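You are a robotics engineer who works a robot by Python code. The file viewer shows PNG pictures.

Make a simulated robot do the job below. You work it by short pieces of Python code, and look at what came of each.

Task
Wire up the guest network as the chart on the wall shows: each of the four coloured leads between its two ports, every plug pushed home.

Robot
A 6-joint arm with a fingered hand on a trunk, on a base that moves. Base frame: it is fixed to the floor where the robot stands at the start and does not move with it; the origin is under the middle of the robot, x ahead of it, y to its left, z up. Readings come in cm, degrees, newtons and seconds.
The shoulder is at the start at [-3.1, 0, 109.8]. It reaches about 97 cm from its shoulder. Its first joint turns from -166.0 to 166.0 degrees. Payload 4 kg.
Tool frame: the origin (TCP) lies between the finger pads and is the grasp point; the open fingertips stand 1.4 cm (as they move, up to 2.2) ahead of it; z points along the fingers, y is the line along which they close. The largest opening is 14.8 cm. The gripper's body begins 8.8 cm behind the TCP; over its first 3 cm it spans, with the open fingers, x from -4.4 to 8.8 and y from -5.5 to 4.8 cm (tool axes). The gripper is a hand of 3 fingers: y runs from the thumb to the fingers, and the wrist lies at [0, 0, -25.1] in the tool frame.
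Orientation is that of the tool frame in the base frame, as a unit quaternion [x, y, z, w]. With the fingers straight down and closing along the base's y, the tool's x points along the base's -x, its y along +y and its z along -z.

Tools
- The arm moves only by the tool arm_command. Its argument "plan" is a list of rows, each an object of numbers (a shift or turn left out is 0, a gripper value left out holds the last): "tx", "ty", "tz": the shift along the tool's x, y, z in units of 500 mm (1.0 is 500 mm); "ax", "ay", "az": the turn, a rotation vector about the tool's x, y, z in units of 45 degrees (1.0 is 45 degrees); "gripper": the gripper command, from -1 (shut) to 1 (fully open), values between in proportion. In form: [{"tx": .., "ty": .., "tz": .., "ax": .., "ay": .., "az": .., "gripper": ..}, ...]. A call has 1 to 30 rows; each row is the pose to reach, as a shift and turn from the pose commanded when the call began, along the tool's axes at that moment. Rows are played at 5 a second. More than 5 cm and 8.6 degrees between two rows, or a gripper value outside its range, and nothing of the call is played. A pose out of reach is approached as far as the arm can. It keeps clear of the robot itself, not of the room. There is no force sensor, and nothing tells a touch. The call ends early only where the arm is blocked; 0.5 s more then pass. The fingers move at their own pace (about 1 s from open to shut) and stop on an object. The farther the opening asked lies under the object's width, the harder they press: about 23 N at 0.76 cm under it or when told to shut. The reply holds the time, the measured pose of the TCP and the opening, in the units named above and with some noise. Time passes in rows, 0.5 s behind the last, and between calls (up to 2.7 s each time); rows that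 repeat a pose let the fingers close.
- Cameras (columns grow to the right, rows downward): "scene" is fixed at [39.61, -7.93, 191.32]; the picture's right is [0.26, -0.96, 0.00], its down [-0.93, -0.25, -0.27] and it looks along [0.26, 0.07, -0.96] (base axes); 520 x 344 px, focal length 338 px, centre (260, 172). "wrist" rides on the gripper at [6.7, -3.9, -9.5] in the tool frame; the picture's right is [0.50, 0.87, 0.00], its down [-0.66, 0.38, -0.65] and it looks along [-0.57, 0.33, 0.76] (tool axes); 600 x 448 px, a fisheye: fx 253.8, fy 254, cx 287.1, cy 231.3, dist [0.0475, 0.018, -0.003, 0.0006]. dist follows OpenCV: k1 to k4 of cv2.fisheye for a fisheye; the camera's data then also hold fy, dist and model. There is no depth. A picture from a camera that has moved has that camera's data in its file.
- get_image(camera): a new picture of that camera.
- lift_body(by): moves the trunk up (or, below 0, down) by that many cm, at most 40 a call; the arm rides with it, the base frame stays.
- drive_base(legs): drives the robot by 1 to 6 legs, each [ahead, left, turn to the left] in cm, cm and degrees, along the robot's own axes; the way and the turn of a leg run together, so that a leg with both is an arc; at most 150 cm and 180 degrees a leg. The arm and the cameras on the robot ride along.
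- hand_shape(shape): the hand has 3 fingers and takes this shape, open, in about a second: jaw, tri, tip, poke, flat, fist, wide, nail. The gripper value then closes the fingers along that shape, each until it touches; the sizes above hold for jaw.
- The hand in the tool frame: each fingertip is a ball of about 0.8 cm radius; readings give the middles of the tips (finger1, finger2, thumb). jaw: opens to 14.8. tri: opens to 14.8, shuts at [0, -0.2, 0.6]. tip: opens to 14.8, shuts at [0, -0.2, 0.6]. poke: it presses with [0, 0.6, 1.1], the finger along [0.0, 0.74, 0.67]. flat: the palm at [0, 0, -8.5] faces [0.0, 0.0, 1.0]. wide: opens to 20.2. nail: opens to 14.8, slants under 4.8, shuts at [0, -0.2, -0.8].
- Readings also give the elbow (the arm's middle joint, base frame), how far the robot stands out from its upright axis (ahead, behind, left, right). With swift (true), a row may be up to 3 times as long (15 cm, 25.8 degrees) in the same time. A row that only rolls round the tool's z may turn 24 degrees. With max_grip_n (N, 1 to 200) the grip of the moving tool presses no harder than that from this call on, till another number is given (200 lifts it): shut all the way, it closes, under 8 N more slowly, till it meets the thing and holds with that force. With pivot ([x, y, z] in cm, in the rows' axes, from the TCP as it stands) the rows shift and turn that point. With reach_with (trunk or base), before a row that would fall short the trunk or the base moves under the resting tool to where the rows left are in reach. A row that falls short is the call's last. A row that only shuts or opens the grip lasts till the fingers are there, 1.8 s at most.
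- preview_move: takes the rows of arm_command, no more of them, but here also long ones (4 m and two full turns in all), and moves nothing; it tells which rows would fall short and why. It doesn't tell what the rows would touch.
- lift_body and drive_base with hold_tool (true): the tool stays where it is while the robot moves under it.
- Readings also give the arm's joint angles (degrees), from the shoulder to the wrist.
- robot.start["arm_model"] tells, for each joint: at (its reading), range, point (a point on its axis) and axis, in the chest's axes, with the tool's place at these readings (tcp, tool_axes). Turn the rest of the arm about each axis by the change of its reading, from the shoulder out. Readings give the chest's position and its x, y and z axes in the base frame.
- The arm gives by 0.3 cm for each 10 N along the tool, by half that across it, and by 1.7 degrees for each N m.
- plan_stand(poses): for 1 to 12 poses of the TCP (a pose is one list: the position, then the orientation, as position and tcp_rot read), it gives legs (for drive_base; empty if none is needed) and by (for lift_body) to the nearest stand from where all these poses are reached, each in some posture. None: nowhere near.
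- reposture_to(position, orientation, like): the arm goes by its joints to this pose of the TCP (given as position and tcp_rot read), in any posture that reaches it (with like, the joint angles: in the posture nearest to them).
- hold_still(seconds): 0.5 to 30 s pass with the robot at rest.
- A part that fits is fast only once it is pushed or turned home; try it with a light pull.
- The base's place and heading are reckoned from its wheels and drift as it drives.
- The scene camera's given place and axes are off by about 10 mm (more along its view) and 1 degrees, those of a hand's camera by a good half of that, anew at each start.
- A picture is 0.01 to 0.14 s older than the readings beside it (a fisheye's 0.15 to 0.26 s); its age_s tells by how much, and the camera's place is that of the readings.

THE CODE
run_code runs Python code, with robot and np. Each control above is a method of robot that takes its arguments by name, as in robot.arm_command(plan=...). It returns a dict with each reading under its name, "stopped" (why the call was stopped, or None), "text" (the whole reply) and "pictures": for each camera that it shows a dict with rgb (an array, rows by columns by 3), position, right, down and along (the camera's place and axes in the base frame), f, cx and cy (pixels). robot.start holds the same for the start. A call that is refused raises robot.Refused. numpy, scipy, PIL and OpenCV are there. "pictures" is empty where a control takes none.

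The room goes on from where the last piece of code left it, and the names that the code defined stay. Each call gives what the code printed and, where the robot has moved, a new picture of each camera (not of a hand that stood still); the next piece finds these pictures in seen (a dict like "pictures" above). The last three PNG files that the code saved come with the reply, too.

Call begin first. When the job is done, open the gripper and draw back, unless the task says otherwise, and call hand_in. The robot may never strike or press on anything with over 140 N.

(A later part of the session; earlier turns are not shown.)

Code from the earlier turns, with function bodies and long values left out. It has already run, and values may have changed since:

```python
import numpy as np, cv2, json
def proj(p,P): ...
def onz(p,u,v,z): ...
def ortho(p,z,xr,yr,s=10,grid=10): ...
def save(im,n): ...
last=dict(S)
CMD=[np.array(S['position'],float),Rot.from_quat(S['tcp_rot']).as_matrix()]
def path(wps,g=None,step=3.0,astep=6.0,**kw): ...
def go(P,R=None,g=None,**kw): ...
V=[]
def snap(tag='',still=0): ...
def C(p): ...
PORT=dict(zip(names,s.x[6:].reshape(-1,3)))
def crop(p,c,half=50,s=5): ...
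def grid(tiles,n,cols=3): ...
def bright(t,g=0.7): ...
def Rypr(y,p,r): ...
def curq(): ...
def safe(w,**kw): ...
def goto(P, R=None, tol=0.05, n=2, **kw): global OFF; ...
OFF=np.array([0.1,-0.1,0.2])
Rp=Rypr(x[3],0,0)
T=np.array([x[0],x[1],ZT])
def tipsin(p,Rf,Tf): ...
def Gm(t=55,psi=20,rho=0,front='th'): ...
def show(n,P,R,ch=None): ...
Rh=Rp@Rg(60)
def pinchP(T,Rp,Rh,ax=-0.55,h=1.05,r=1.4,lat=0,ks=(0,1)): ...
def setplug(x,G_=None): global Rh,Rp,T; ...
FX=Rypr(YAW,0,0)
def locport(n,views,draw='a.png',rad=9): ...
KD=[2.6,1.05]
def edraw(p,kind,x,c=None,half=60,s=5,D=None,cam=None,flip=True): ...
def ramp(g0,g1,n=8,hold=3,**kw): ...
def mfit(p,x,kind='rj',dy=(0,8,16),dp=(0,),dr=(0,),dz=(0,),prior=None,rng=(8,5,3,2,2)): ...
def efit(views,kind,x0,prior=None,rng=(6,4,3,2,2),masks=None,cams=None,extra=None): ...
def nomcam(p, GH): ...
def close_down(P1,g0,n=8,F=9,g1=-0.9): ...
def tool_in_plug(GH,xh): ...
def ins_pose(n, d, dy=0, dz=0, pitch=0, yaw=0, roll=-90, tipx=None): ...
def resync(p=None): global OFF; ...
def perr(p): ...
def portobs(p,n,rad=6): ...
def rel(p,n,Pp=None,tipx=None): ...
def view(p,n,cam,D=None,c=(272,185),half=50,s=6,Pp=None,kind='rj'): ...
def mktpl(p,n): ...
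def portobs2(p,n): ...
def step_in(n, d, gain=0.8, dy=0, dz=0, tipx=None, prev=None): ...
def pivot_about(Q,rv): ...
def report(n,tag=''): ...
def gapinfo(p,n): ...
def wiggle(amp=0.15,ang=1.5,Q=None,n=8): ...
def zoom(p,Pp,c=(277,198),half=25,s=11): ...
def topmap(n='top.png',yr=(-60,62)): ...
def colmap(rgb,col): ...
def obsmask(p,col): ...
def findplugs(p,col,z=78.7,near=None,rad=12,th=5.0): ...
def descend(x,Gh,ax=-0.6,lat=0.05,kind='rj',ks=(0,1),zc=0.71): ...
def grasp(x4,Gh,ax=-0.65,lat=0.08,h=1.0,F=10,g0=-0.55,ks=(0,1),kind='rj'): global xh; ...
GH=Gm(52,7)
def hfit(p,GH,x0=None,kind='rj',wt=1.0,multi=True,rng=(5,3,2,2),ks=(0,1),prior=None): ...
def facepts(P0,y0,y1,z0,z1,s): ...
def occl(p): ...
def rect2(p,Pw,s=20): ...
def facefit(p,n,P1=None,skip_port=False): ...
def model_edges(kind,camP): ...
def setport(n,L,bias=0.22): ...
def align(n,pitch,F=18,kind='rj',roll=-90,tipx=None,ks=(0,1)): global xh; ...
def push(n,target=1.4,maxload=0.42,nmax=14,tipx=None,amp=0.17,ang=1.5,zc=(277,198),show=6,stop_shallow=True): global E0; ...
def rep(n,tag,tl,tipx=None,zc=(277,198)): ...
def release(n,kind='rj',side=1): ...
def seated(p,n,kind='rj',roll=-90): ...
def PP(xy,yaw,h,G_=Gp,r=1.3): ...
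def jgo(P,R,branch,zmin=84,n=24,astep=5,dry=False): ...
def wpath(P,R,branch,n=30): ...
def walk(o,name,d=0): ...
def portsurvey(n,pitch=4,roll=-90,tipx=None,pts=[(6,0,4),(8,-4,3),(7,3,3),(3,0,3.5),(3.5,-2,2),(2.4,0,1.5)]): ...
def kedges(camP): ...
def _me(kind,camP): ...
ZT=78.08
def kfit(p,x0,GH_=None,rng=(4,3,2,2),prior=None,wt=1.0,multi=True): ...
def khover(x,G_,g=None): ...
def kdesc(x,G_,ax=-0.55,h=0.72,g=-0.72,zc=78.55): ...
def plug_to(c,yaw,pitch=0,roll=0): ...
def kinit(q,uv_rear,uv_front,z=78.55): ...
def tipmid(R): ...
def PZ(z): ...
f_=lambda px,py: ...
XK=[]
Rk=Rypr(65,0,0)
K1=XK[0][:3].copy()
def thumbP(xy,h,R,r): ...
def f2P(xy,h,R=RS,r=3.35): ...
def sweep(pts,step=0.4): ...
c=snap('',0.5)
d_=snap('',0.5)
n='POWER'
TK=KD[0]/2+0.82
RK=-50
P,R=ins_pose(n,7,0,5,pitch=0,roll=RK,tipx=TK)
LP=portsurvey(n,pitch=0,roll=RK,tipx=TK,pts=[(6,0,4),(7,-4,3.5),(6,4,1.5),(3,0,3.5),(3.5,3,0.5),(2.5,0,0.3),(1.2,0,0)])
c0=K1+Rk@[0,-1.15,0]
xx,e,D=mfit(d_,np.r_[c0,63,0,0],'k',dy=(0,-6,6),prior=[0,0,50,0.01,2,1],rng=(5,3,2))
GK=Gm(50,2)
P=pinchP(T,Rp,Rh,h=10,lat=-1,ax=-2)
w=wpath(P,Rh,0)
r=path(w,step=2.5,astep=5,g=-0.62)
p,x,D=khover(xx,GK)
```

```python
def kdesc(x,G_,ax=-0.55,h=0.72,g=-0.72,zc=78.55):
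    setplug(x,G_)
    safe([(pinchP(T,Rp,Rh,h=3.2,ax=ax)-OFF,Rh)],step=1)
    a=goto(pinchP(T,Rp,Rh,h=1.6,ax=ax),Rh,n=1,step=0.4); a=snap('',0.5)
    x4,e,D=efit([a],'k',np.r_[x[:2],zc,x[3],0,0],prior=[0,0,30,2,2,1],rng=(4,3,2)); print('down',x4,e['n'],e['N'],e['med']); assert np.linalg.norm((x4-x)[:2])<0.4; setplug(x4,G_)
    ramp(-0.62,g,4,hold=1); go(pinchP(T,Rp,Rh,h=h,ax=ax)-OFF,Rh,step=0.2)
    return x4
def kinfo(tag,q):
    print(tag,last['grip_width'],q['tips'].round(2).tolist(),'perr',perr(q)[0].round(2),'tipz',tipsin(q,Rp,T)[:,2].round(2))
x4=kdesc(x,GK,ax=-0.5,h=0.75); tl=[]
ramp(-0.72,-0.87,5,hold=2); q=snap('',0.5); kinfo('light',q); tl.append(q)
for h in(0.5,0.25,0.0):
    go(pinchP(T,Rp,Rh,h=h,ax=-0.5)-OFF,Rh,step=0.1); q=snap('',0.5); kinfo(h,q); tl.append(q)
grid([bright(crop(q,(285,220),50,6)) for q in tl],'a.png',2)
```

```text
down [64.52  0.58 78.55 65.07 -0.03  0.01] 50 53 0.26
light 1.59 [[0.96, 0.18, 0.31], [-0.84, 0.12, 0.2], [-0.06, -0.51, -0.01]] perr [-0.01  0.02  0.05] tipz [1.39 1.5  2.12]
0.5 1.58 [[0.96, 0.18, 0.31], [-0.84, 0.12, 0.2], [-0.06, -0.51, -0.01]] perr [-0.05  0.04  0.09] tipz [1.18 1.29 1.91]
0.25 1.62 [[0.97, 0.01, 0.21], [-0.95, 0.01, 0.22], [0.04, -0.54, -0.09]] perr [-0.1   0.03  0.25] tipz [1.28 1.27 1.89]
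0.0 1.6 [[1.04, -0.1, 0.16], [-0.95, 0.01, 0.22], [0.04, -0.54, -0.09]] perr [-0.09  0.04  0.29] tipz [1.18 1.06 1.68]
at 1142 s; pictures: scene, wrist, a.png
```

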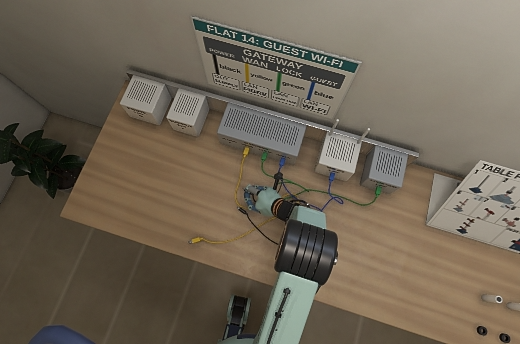

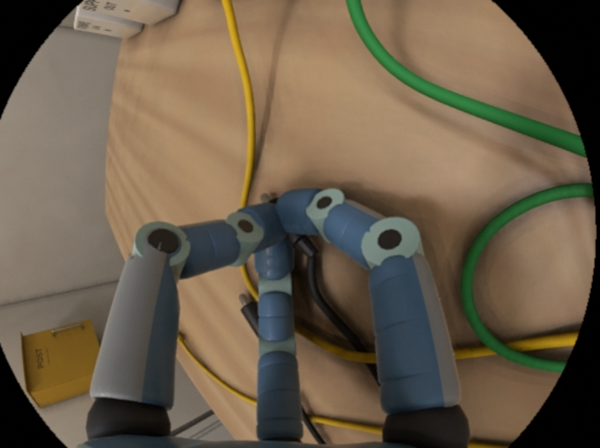

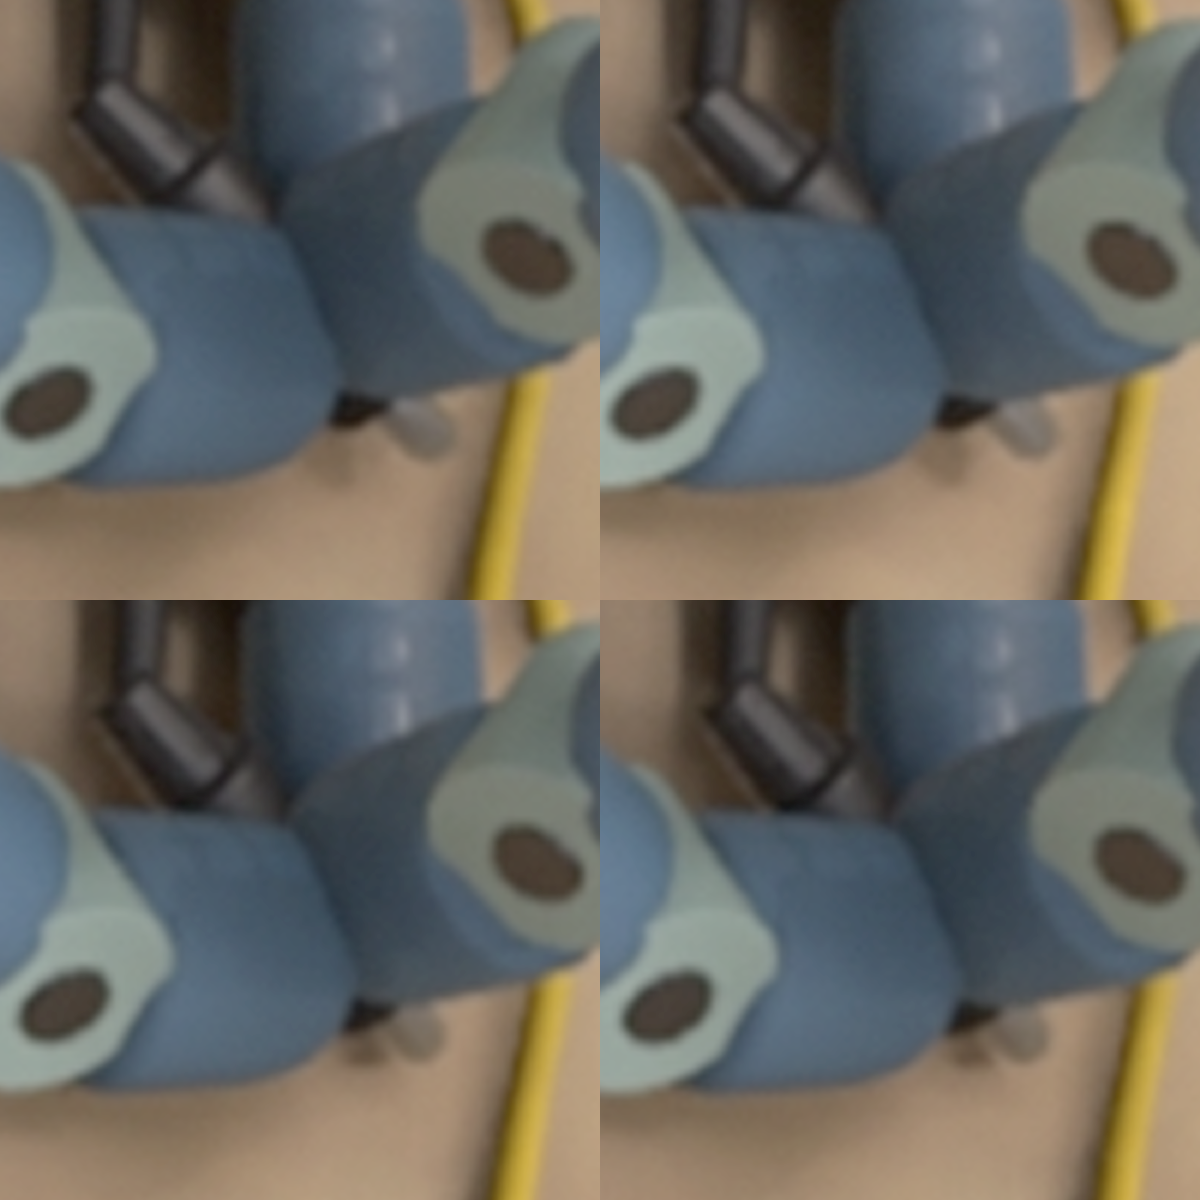

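```python
go(pinchP(T,Rp,Rh,h=0.8,ax=-0.5)-OFF,Rh,step=0.2); ramp(-0.87,-0.62,6,hold=2,max_grip_n=200)
go(CMD[0]+[0,0,2.5],step=0.6); 
p,x,D=khover(x4,GK)
safe([(pinchP(T,Rp,Rh,h=7,lat=3,ax=-5)-OFF,Rh)],step=1.5); q=snap('',0.6)
save(ortho(C(q),78.2,(50,74),(-10,14),40),'b.png')
grid([edraw(p,'k',x,None,50,7,D[0])],'a.png',1)
```

```text
hover [64.26  0.88 78.55 73.17 -0.05  0.  ] {'med': 0.08, 'n': 67, 'N': 68, 'sd': array([0.01, 0.02, 0.01, 0.45, 0.26, 0.5 ])}
at 1151 s; pictures: scene, wrist, b.png, a.png
```

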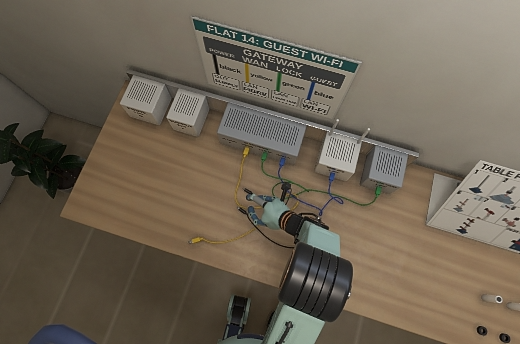

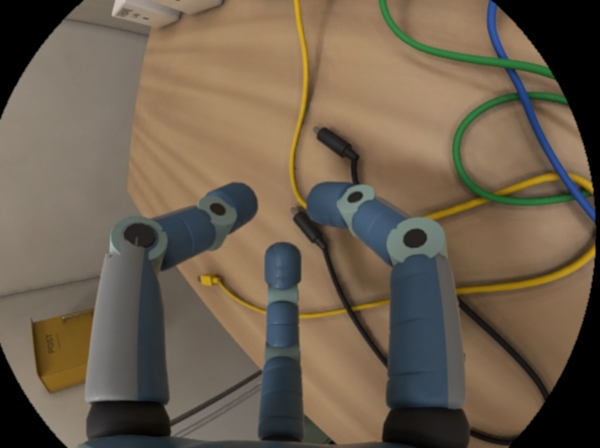

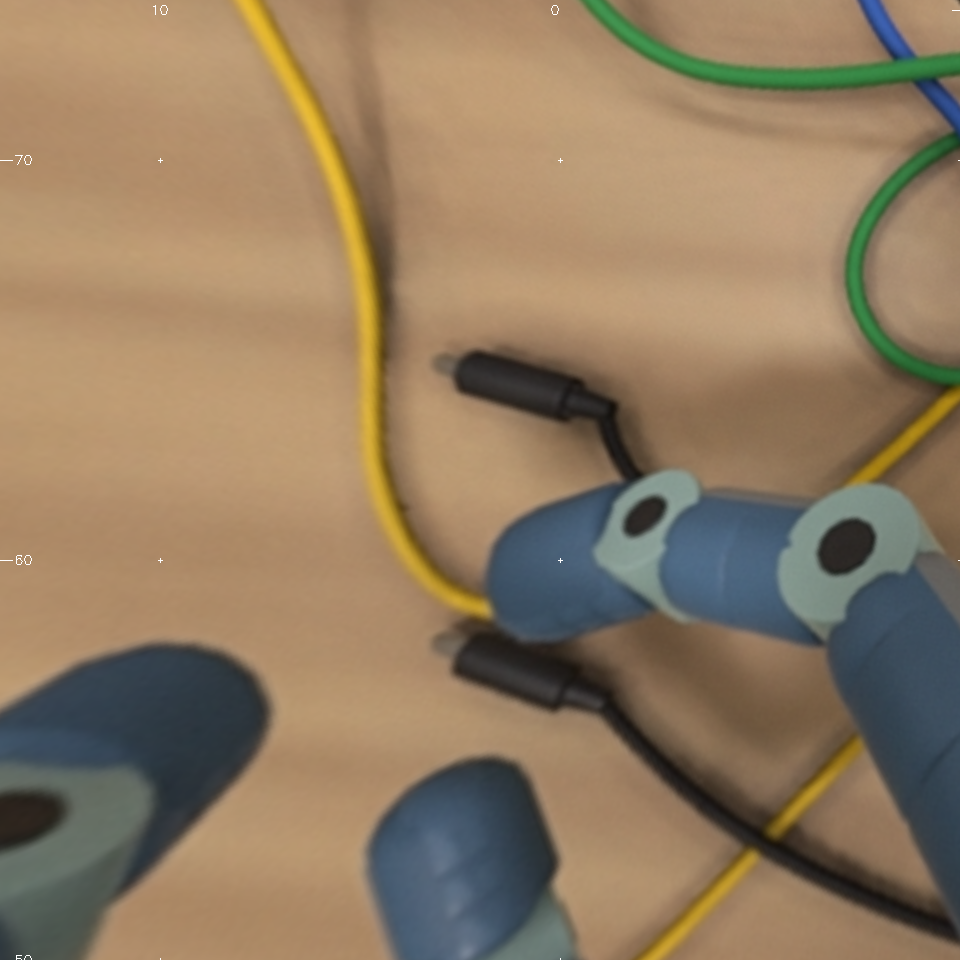

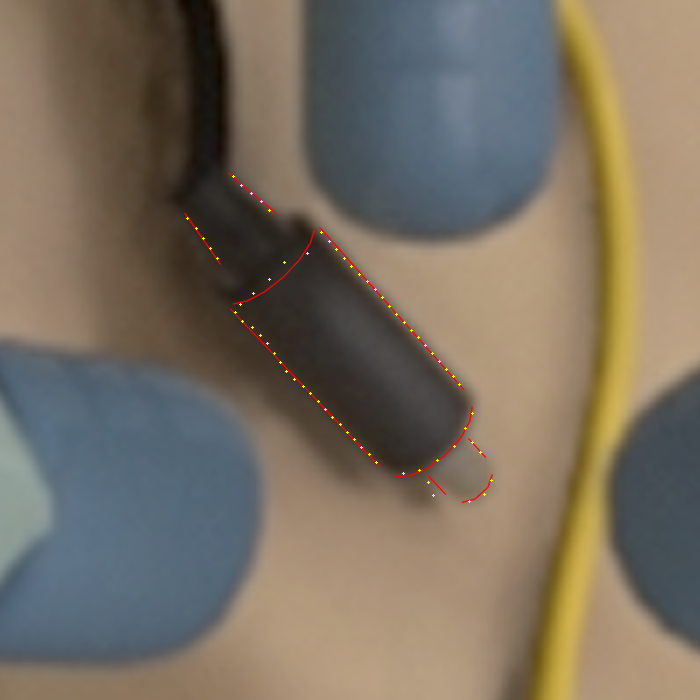

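```python
x4=kdesc(x,GK,ax=-0.5,h=0.72)
close_down(CMD[0].copy(),-0.72,F=7); b=snap('',0.5); kinfo('grip',b)
xh,e,D,cam=kfit(b,[0.11,-0.04,0.6,5,-3,0]); print(xh,e); tl=[edraw(b,'k',xh,(285,220),50,6,D[0],cam)]
XC=np.array([60.75,4.0,ZT]); Rp2=Rypr(62,0,0); Rh2=Rp2@GK
ok=abs(b['tips'][0,0]-b['tips'][1,0])>2.15
if ok:
    safe([(CMD[0]+[0,0,0.9],CMD[1]),(pinchP(XC,Rp2,Rh2,h=1.62,ax=0)-OFF,Rh2),(pinchP(XC,Rp2,Rh2,h=1.15,ax=0)-OFF,Rh2)],step=0.35,astep=1.5)
    c=snap('',0.5); kinfo('on cord',c); tl.append(bright(crop(c,(285,220),50,6)))
    ramp(-1,-0.72,7,hold=2,max_grip_n=200); d_=snap('',0.8); kinfo('open',d_); tl.append(bright(crop(d_,(285,220),50,6)))
grid(tl,'a.png',3)
```

```text
down [64.3   0.75 78.55 73.06 -0.    0.01] 43 49 0.22
grip 1.72 [[1.07, 0.39, 0.32], [-1.13, 0.5, 0.31], [-0.03, -1.02, 0.33]] perr [0.02 0.15 0.09] tipz [1.22 1.16 2.3 ]
[ 0.03  0.07  0.36  4.23 -3.87 -0.  ] {'med': 0.16, 'n': 21, 'N': 22, 'tips': [[-0.49, -1.09, 0.46], [-0.68, 1.1, 0.4], [0.4, 0.05, 1.51]], 'psi,rho,t': [2.8, 0.2, 48.1]}
CHK FAIL [  -2.92   42.24  107.    -94.25  -49.37 -170.72] [   3.37   45.85  120.58  -67.6   -46.03 -155.96] 46.02756965124191
Traceback (most recent call last):
  File "code156", line 7, in <module>
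    safe([(CMD[0]+[0,0,0.9],CMD[1]),(pinchP(XC,Rp2,Rh2,h=1.62,ax=0)-OFF,Rh2),(pinchP(XC,Rp2,Rh2,h=1.15,ax=0)-OFF,Rh2)],step=0.35,astep=1.5)
    ~~~~^^^^^^^^^^^^^^^^^^^^^^^^^^^^^^^^^^^^^^^^^^^^^^^^^^^^^^^^^^^^^^^^^^^^^^^^^^^^^^^^^^^^^^^^^^^^^^^^^^^^^^^^^^^^^^^^^^^^^^^^^^^^^^^^^^^
  File "code20", line 12, in safe
    assert chk(w)
           ~~~^^^
AssertionError
at 1185 s; pictures: scene, wrist
```

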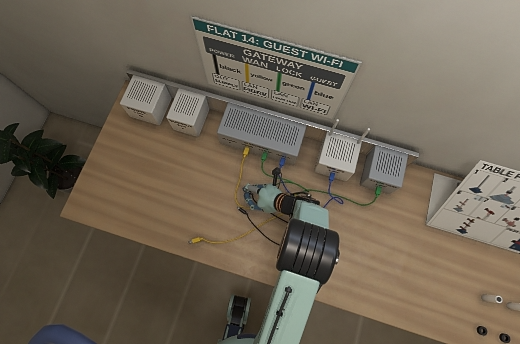

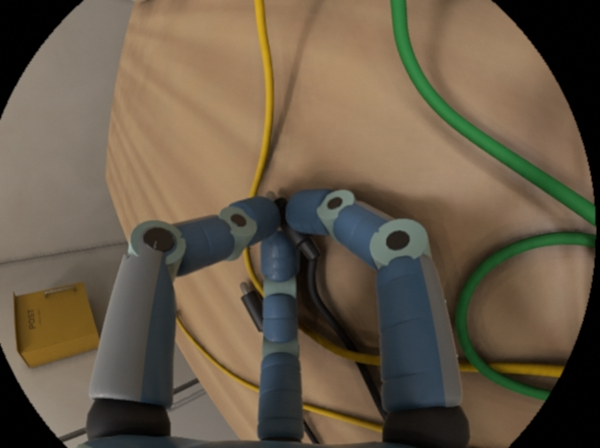

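```python
Rp2=Rypr(68,0,0); Rh2=Rp2@GK
safe([(CMD[0]+[0,0,0.8],CMD[1]),(pinchP(XC,Rp2,Rh2,h=1.5,ax=0)-OFF,Rh2),(pinchP(XC,Rp2,Rh2,h=1.0,ax=0)-OFF,Rh2)],step=0.35,astep=1.5)
c=snap('',0.5); kinfo('on cord',c); tl.append(bright(crop(c,(285,220),50,6)))
ramp(-1,-0.72,7,hold=2,max_grip_n=200); d_=snap('',0.8); kinfo('open',d_); tl.append(bright(crop(d_,(285,220),50,6)))
grid(tl,'a.png',3)
```

```text
on cord 1.71 [[1.22, 0.41, 0.39], [-1.09, 0.45, 0.43], [-0.03, -1.02, 0.33]] perr [ 0.03 -0.11  0.05] tipz [1.4  1.35 2.54]
open 2.03 [[1.59, 0.92, 0.71], [-1.57, 0.93, 0.66], [-0.02, -1.89, 0.57]] perr [ 0.03 -0.12  0.06] tipz [0.81 0.85 3.06]
at 1195 s; pictures: scene, wrist, a.png
```

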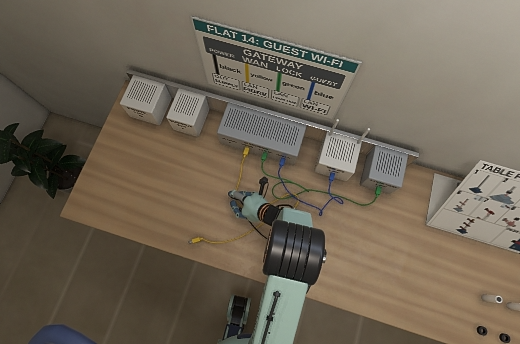

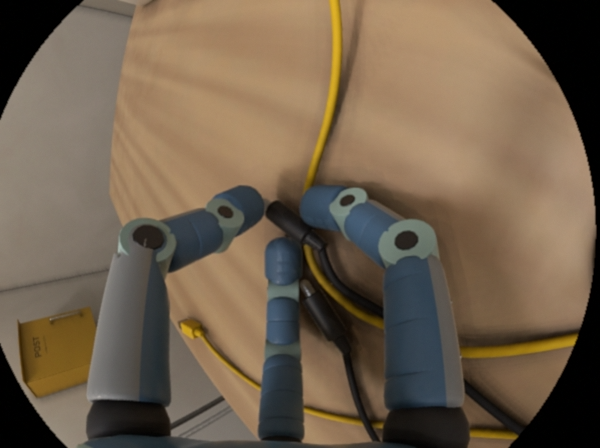

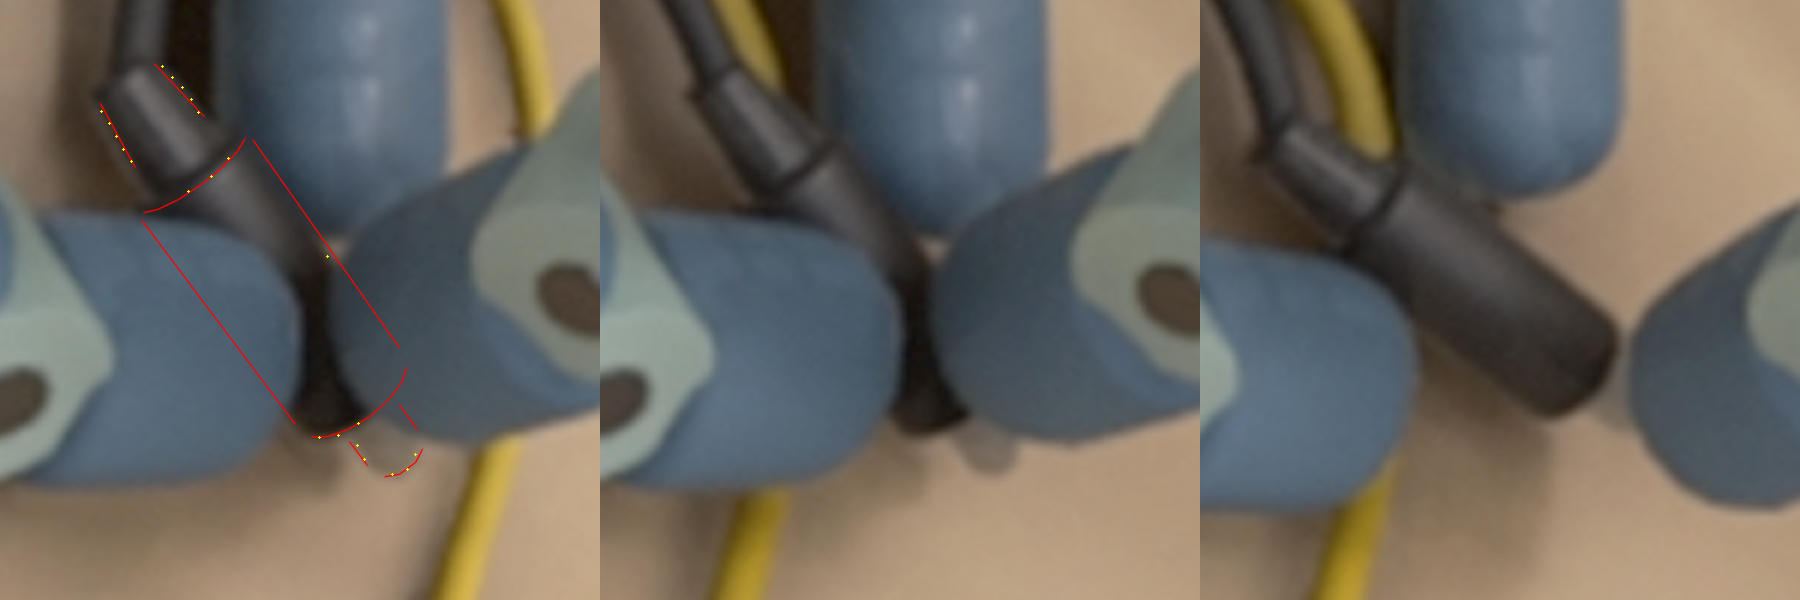

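```python
f_=lambda px,py:np.array([285,220])-(np.array([px-1200,py])-300)/6
x0=kinit(d_,f_(1375,215),f_(1580,370),z=78.8); print(x0)
tl=[]
for pt in(0,8):
    xx,e,D=efit([d_],'k',x0+[0,0,0,0,pt,0],prior=[0,0,0.5,0.01,0.01,1],rng=(4,3,2,2)); print(xx,e)
tl.append(edraw(d_,'k',xx,(285,220),50,7,D[0]))
print('tips',tipsin(d_,Rypr(xx[3],0,0),xx[:3]))
for uv in[f_(1360,540),f_(1345,590),f_(1365,140),f_(1340,60),f_(1300,0)]: print((Rypr(xx[3],0,0).T@(onz(C(d_),*uv,78.22)-xx[:3])).round(2))
grid(tl,'a.png',1)
```

```text
[60.85  4.75 78.8  86.44  0.    0.  ]
[60.77  4.75 78.72 80.35 -8.25 -0.  ] {'med': 0.09, 'n': 43, 'N': 45, 'sd': array([0.05, 0.09, 0.1 , 1.22, 1.84, 0.5 ])}
[60.74  4.86 78.65 82.46 -4.03  0.01] {'med': 0.14, 'n': 39, 'N': 42, 'sd': array([0.05, 0.09, 0.1 , 1.36, 2.27, 0.5 ])}
tips [[-1.36 -1.71  0.24]
 [-0.73  1.39  0.28]
 [ 0.65 -0.51  2.49]]
[ 0.17 -2.41 -0.43]
[ 0.24 -2.86 -0.43]
[-1.54  0.64 -0.43]
[-2.13  1.09 -0.43]
[-2.75  1.27 -0.43]
at 1195 s; pictures: a.png
```

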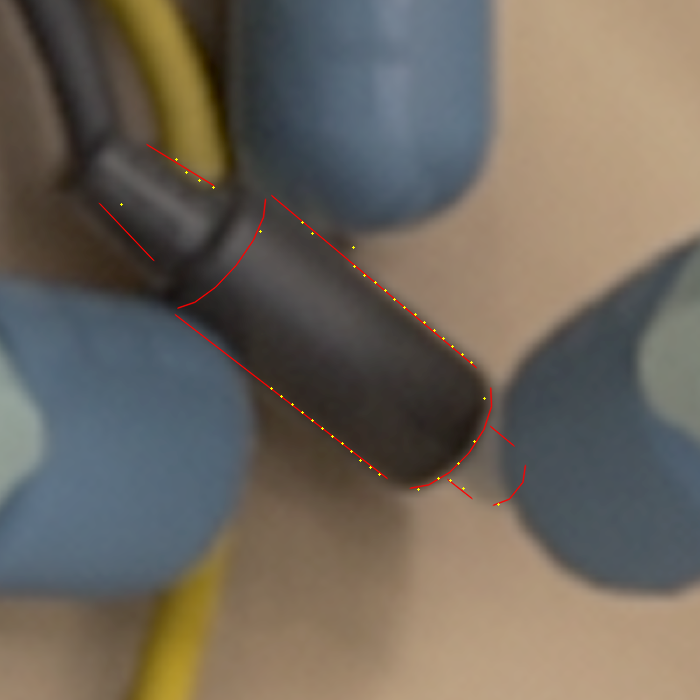

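```python
Rp,Rh,T=Rp2,Rh2,XC
go(pinchP(XC,Rp2,Rh2,h=0.82,ax=0.15,lat=0.05)-OFF,Rh2,step=0.15)
close_down(pinchP(XC,Rp2,Rh2,h=0.62,ax=0.15,lat=0.05)-OFF,-0.72,F=8); b=snap('',0.5); kinfo('grip',b)
go(CMD[0]+[0,0,1.0],step=0.25); c=snap('',0.5); kinfo('lift',c); tl=[]
for q in(b,c):
    xh,e,D,cam=kfit(q,[0.2,0.0,0.8,5,-3,0]); print(xh,e); tl.append(edraw(q,'k',xh,(285,220),50,8,D[0],cam))
grid(tl,'a.png',2)
```

```text
grip 1.06 [[1.03, 0.51, 0.47], [-1.22, 0.5, 0.51], [0.04, -0.99, 0.49]] perr [ 0.17 -0.08  0.07] tipz [0.92 0.91 2.06]
lift 1.06 [[1.03, 0.51, 0.47], [-1.22, 0.5, 0.51], [0.04, -0.99, 0.49]] perr [ 0.14 -0.12  0.04] tipz [1.89 1.88 3.03]
[  0.26   0.06   0.93  -3.3  -21.92  -0.  ] {'med': 0.22, 'n': 19, 'N': 21, 'tips': [[-0.65, -1.11, -0.09], [-0.99, 1.11, 0.03], [0.48, 0.03, 0.72]], 'psi,rho,t': [9.6, 3.8, 30.4]}
[  0.23   0.13   0.75   1.64 -13.38   0.  ] {'med': 0.21, 'n': 18, 'N': 19, 'tips': [[-0.65, -1.13, -0.01], [-0.82, 1.12, 0.02], [0.44, -0.05, 0.94]], 'psi,rho,t': [5.2, 1.2, 38.7]}
at 1201 s; pictures: scene, wrist, a.png
```

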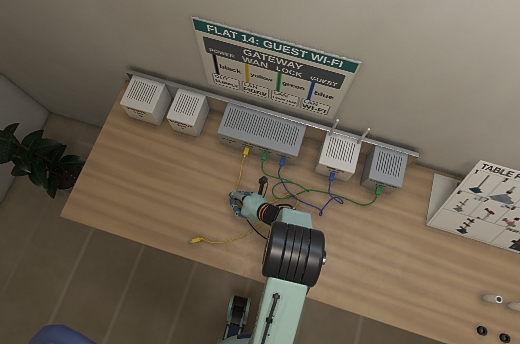

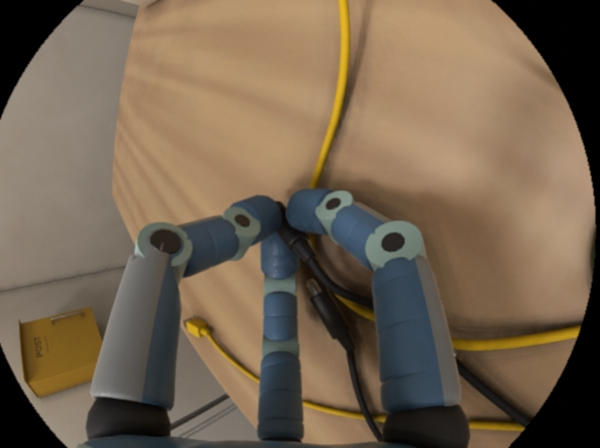

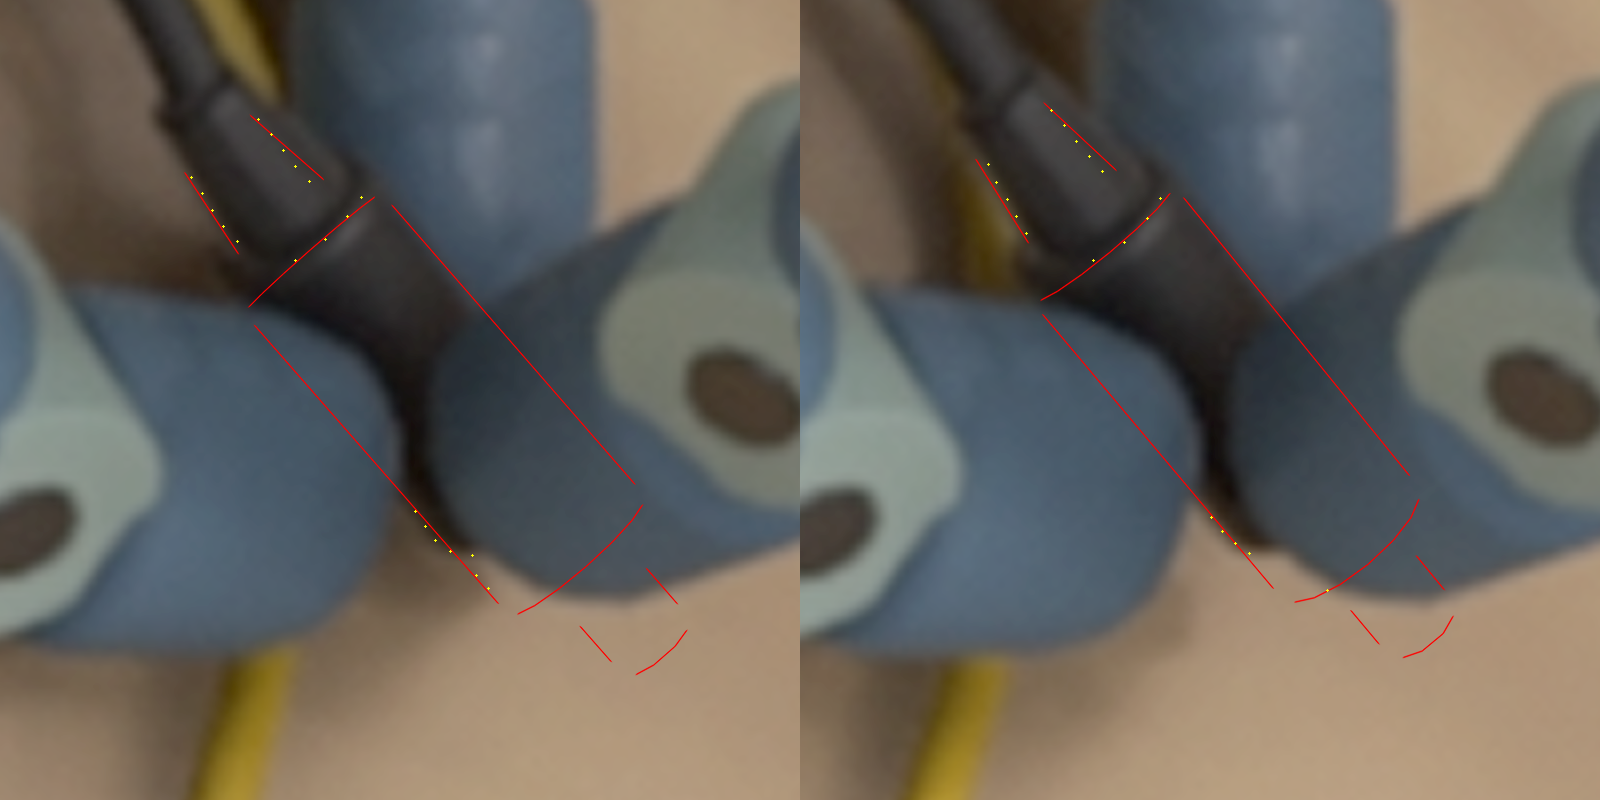

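```python
go(CMD[0]+[0,0,1.0],step=0.25); c=snap('',2.0); kinfo('lift',c)
out=[]
for pt in(0,8,16):
    for xo in(-0.3,0):
        for zo in(0.5,0.75):
            r=kfit(c,[xo,0.1,zo,5,pt,0],multi=False,rng=(3,2,2)); out.append(r); print(r[0].round(2),r[1])
out.sort(key=lambda r:-r[1]['n']+r[1]['med']*5)
grid([edraw(c,'k',r[0],(285,220),50,6,r[2][0],r[3]) for r in out[:3]],'a.png',3)
```

```text
lift 1.06 [[1.03, 0.51, 0.47], [-1.22, 0.5, 0.51], [0.04, -0.99, 0.49]] perr [-0.05 -0.1   0.07] tipz [2.91 2.9  4.05]
[-0.33  0.12  0.43  7.16  1.52 -0.  ] {'med': 0.2, 'n': 11, 'N': 13, 'tips': [[-0.19, -1.12, 0.16], [-0.14, 1.13, 0.15], [0.72, -0.14, 1.36]], 'psi,rho,t': [-0.2, 0.0, 53.5]}
[ -0.19   0.1    0.7   -0.64 -13.78  -0.  ] {'med': 0.18, 'n': 16, 'N': 17, 'tips': [[-0.18, -1.12, -0.06], [-0.44, 1.12, -0.02], [0.87, -0.01, 0.88]], 'psi,rho,t': [7.4, 1.8, 38.3]}
[-0.02  0.2   0.61 11.16  3.06 -0.  ] {'med': 0.04, 'n': 14, 'N': 14, 'tips': [[-0.58, -1.12, -0.04], [-0.38, 1.12, -0.05], [0.37, -0.2, 1.18]], 'psi,rho,t': [-4.2, 0.2, 55.0]}
[-0.02  0.2   0.61 11.25  3.13 -0.  ] {'med': 0.02, 'n': 14, 'N': 14, 'tips': [[-0.58, -1.12, -0.04], [-0.37, 1.12, -0.05], [0.37, -0.2, 1.18]], 'psi,rho,t': [-4.2, 0.2, 55.1]}
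[-0.33  0.14  0.46 12.04 14.68  0.  ] {'med': 0.25, 'n': 11, 'N': 13, 'tips': [[-0.31, -1.12, 0.07], [-0.08, 1.12, 0.11], [0.38, -0.22, 1.46]], 'psi,rho,t': [-4.9, 1.3, 66.6]}
[-0.18  0.13  0.77  5.42  7.82  0.  ] {'med': 0.38, 'n': 12, 'N': 13, 'tips': [[-0.27, -1.12, -0.21], [-0.29, 1.13, -0.23], [0.47, -0.11, 1.07]], 'psi,rho,t': [1.6, -0.2, 59.8]}
[-0.02  0.2   0.61 11.42  3.3   0.  ] {'med': 0.1, 'n': 15, 'N': 15, 'tips': [[-0.58, -1.12, -0.04], [-0.37, 1.12, -0.04], [0.36, -0.21, 1.19]], 'psi,rho,t': [-4.4, 0.3, 55.3]}
[-0.14  0.14  0.84  5.85  5.18  0.  ] {'med': 0.24, 'n': 13, 'N': 13, 'tips': [[-0.33, -1.12, -0.27], [-0.33, 1.13, -0.29], [0.48, -0.12, 0.97]], 'psi,rho,t': [1.1, -0.1, 57.2]}
[-0.16  0.13  0.64  3.94 10.45  0.  ] {'med': 0.26, 'n': 12, 'N': 12, 'tips': [[-0.28, -1.12, -0.1], [-0.36, 1.12, -0.13], [0.38, -0.09, 1.21]], 'psi,rho,t': [3.0, -0.6, 62.4]}
[-0.21  0.13  0.69  5.38 10.79  0.  ] {'med': 0.28, 'n': 12, 'N': 13, 'tips': [[-0.24, -1.13, -0.14], [-0.26, 1.13, -0.16], [0.44, -0.11, 1.18]], 'psi,rho,t': [1.6, -0.3, 62.8]}
[-0.07  0.18  0.63  9.97 15.28 -0.  ] {'med': 0.39, 'n': 7, 'N': 10, 'tips': [[-0.47, -1.12, -0.16], [-0.32, 1.12, -0.14], [0.17, -0.18, 1.23]], 'psi,rho,t': [-2.9, 0.8, 67.3]}
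[-0.06  0.17  0.8   8.78  8.7  -0.  ] {'med': 0.13, 'n': 9, 'N': 10, 'tips': [[-0.45, -1.12, -0.28], [-0.35, 1.12, -0.28], [0.33, -0.16, 1.03]], 'psi,rho,t': [-1.8, 0.3, 60.7]}
at 1204 s; pictures: scene, wrist, a.png
```

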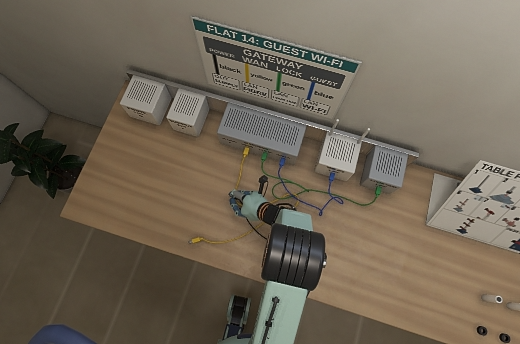

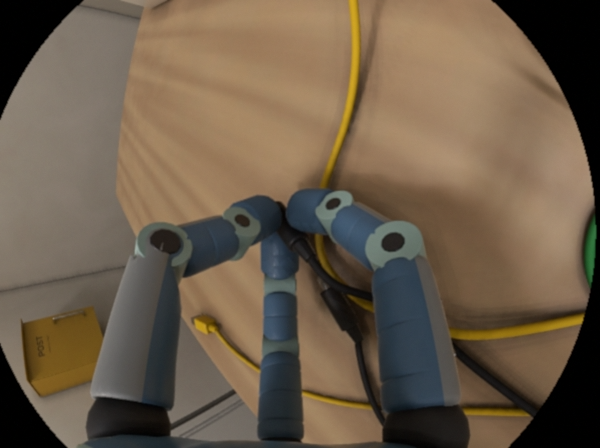

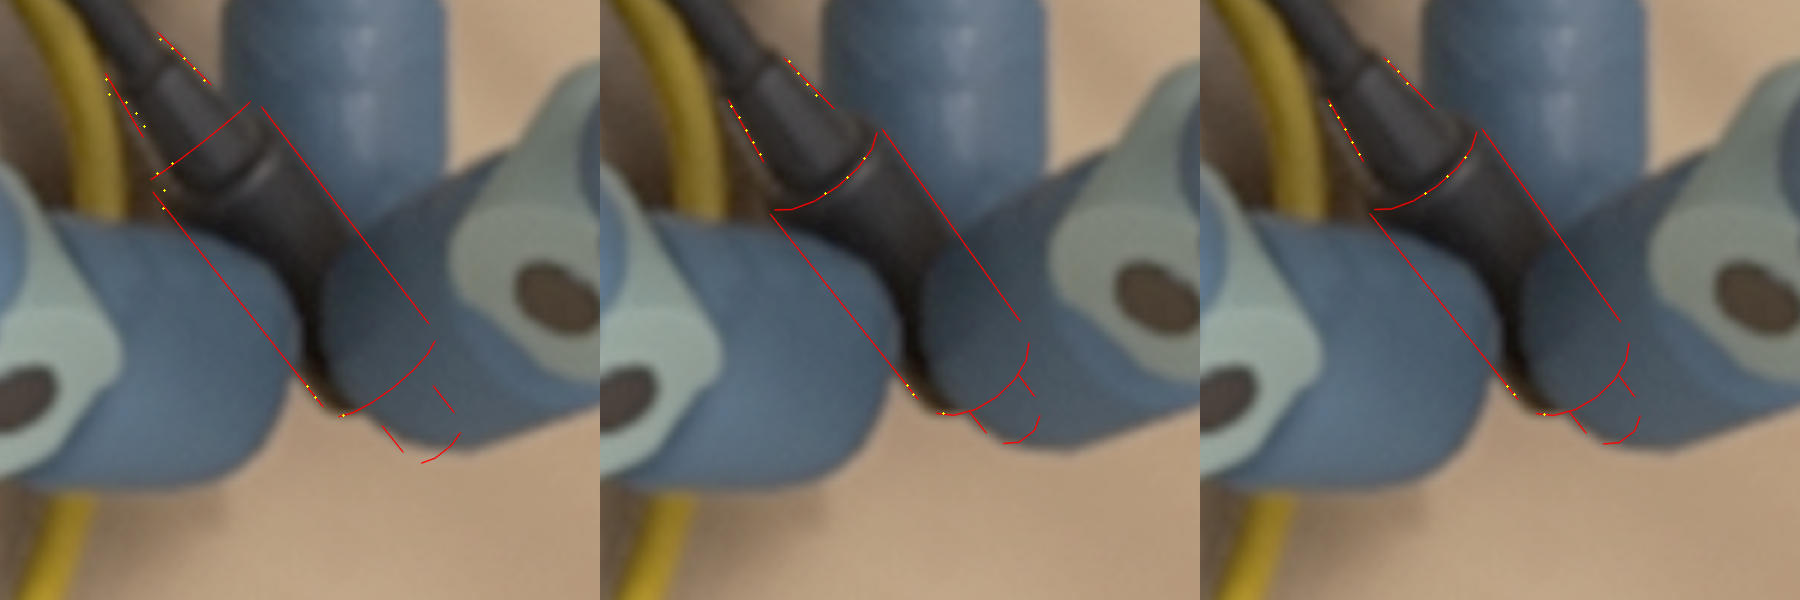

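```python
xh=np.array([-0.02,0.2,0.61,11.2,3.1,0]); P0,R0=CMD[0].copy(),CMD[1].copy()
w=[(P0+[0,2,1],R0),(P0+[1.5,3,0.5],R0),(P0+[0,0,1.5],R0),(P0+[-1,2,0.5],R0),(P0+[1,3,1],R0)]
safe(w,step=2.5); q=snap('',6.0); kinfo('test',q)
xx,e,D,cam=kfit(q,xh,multi=False,rng=(3,2,2)); print(xx,e)
grid([edraw(c,'k',xh,(285,220),50,8,None,cam),edraw(q,'k',xh,(285,220),50,8,D[0],cam)],'a.png',2)
```

```text
test 1.06 [[1.03, 0.51, 0.47], [-1.22, 0.5, 0.51], [0.04, -0.99, 0.49]] perr [-0.23 -0.04  0.05] tipz [3.89 3.88 5.03]
[-0.03  0.2   0.6  11.44  3.78  0.  ] {'med': 0.0, 'n': 14, 'N': 14, 'tips': [[-0.58, -1.12, -0.04], [-0.36, 1.12, -0.04], [0.36, -0.2, 1.2]], 'psi,rho,t': [-4.4, 0.3, 55.8]}
at 1211 s; pictures: scene, wrist, a.png
```

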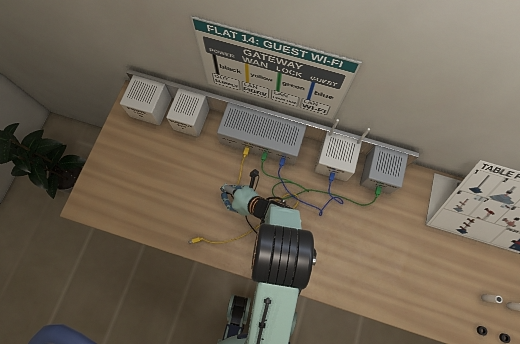

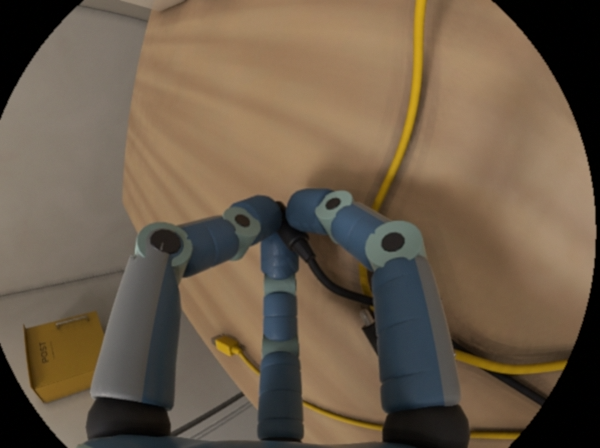

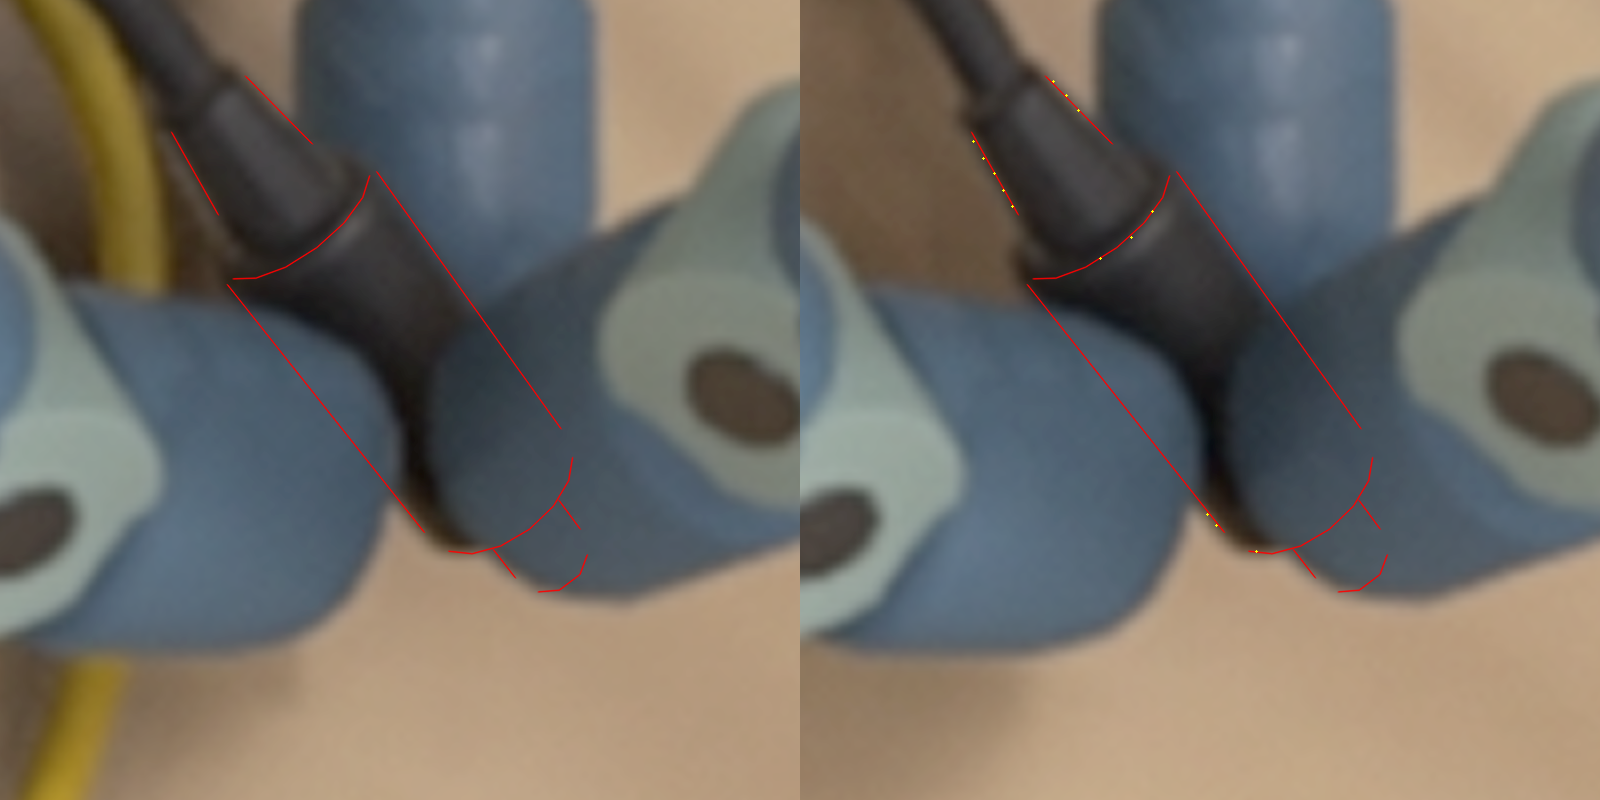

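```python
n='POWER'; xh=np.array([-0.03,0.18,0.62,10.0,2.2,0]); TK=KD[0]/2+0.82; RK=-50
o,Gt=tool_in_plug(GH,xh)
safe([(CMD[0]+[-1,0,5],CMD[1])],step=1.2)
P,R=ins_pose(n,8,0,4,pitch=0,roll=RK,tipx=TK); show('p',P,R)
w=wpath(P,R,1); r=path(w,step=1.5,astep=4); print(r['stopped'],curq().round()); resync(snap('',0.7)); kinfo('carried',V[-1])
P,R=ins_pose(n,3,0,0,pitch=0,roll=RK,tipx=TK); safe([(P-OFF,R)],step=1); q=snap('',0.6); kinfo('near',q)
xx,e,D,cam=kfit(q,xh,multi=False,rng=(3,2,2)); print(xx,e)
grid([view(q,n,cam,D[0],c=(270,200),half=60,s=7,kind='k')],'a.png',1); print(rel(q,n,tipx=TK))
```

```text
p [-47  54  92  87 -73  96] ok | [-47  54  92 -93  73 -84] ok
range [ -47.   27.   92.  -93.  -39. -153.] [ -8.  54. 120. -82.  73. -84.]
None [-47.  54.  93. -92.  72. -84.]
carried 0.92 [[1.03, 0.51, 0.47], [-1.22, 0.5, 0.51], [0.01, -0.74, 0.4]] perr [0. 0. 0.] tipz [9.94 8.22 9.87]
near 1.05 [[1.03, 0.51, 0.47], [-1.22, 0.5, 0.51], [0.01, -0.74, 0.4]] perr [ 0.01  0.03 -0.06] tipz [5.68 3.94 5.6 ]
[-0.06  0.17  0.48  8.63  6.88 -0.  ] {'med': 0.02, 'n': 14, 'N': 15, 'tips': [[-0.5, -1.12, 0.06], [-0.4, 1.12, 0.06], [0.11, -0.12, 1.17]], 'psi,rho,t': [-1.6, 0.2, 58.9]}
(array([-2.93,  0.05,  0.  ]), array([  0.09,  -0.19, -50.4 ]))
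at 1223 s; pictures: scene, wrist, a.png
```

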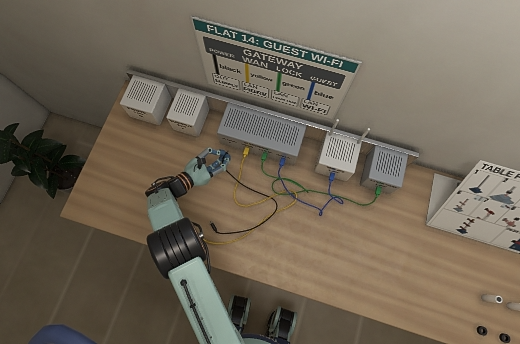

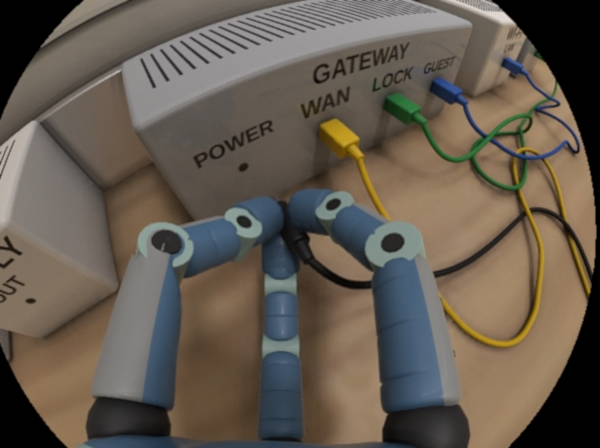

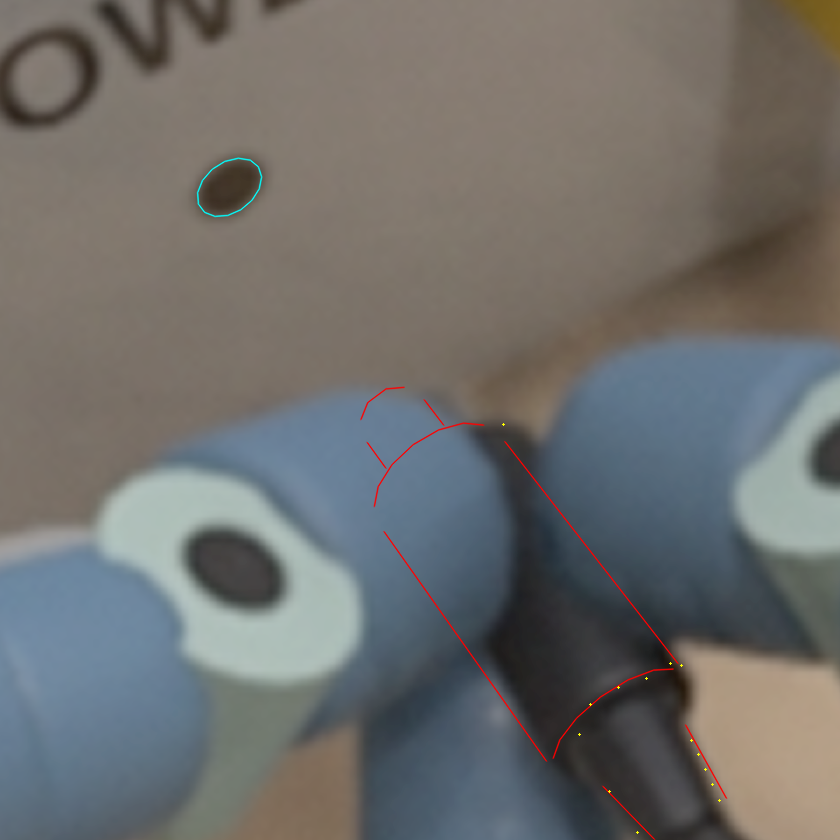

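```python
xh=xx.copy()
def kservo(n,d,it=1,tol=0.04,dy=0,dz=0,fit=True):
    global xh,OFF
    P,R=ins_pose(n,d,dy,dz,0,roll=RK,tipx=TK); go(P-OFF,R,step=0.6,astep=2)
    for i in range(it+1):
        p=snap()
        if fit: x2,e,D,cam=kfit(p,xh,multi=False,rng=(2,2)); xh=(xh+x2)/2
        r,ang=rel(p,n,tipx=TK); r2=rel(p,n,portobs2(p,n)[0],TK)[0]; err=r-[-d,dy,dz]; print('d',d,'tip',r,r2,'ang',ang,x2 if fit else '',e['n'] if fit else '')
        if np.abs(err[1:]).max()<tol or i==it: break
        OFF=OFF+FX@err*[0.7,0.9,0.9]; go(CMD[0]-FX@err*[0.7,0.9,0.9])
    return p
p1=kservo(n,1.6); p2=kservo(n,0.9); mktpl(p2,n)
p3,Pp=step_in(n,0.3,tipx=TK)
cam=nomcam(p3,GH)[0]
grid([view(p2,n,cam,c=(275,205),half=45,s=8,kind='k'),view(p3,n,cam,Pp=Pp,c=(275,205),half=45,s=8,kind='k')],'a.png',2); kinfo('',p3)
```

```text
d 1.6 tip [-1.55 -0.05 -0.05] [-1.53 -0.03 -0.03] ang [ -0.24   0.3  -50.33] [-0.05  0.16  0.5   9.41  8.03 -0.  ] 14
d 1.6 tip [-1.58  0.04  0.06] [-1.58  0.05  0.06] ang [ -0.44   0.73 -50.27] [-0.05  0.16  0.52  9.31  8.3   0.  ] 12
d 0.9 tip [-0.78 -0.07  0.  ] [-0.76 -0.07  0.02] ang [ -0.86   0.24 -50.08] [-0.07  0.15  0.5   9.21  9.04  0.  ] 11
d 0.9 tip [-0.88 -0.    0.16] [-0.88 -0.    0.16] ang [ -0.88   0.4  -50.01] [-0.06  0.16  0.51  9.22  8.62  0.  ] 13
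d 0.3 tip [-0.34  0.01 -0.25] ang [ -1.01   0.35 -50.06] perr [ 0.02  0.1  -0.09] [-0.06 -0.1  -0.53] 0.92
 0.92 [[1.03, 0.51, 0.47], [-1.19, 0.48, 0.61], [0.06, -0.91, 0.37]] perr [ 0.02  0.1  -0.09] tipz [5.55 3.83 5.65]
at 1227 s; pictures: scene, wrist, a.png
```

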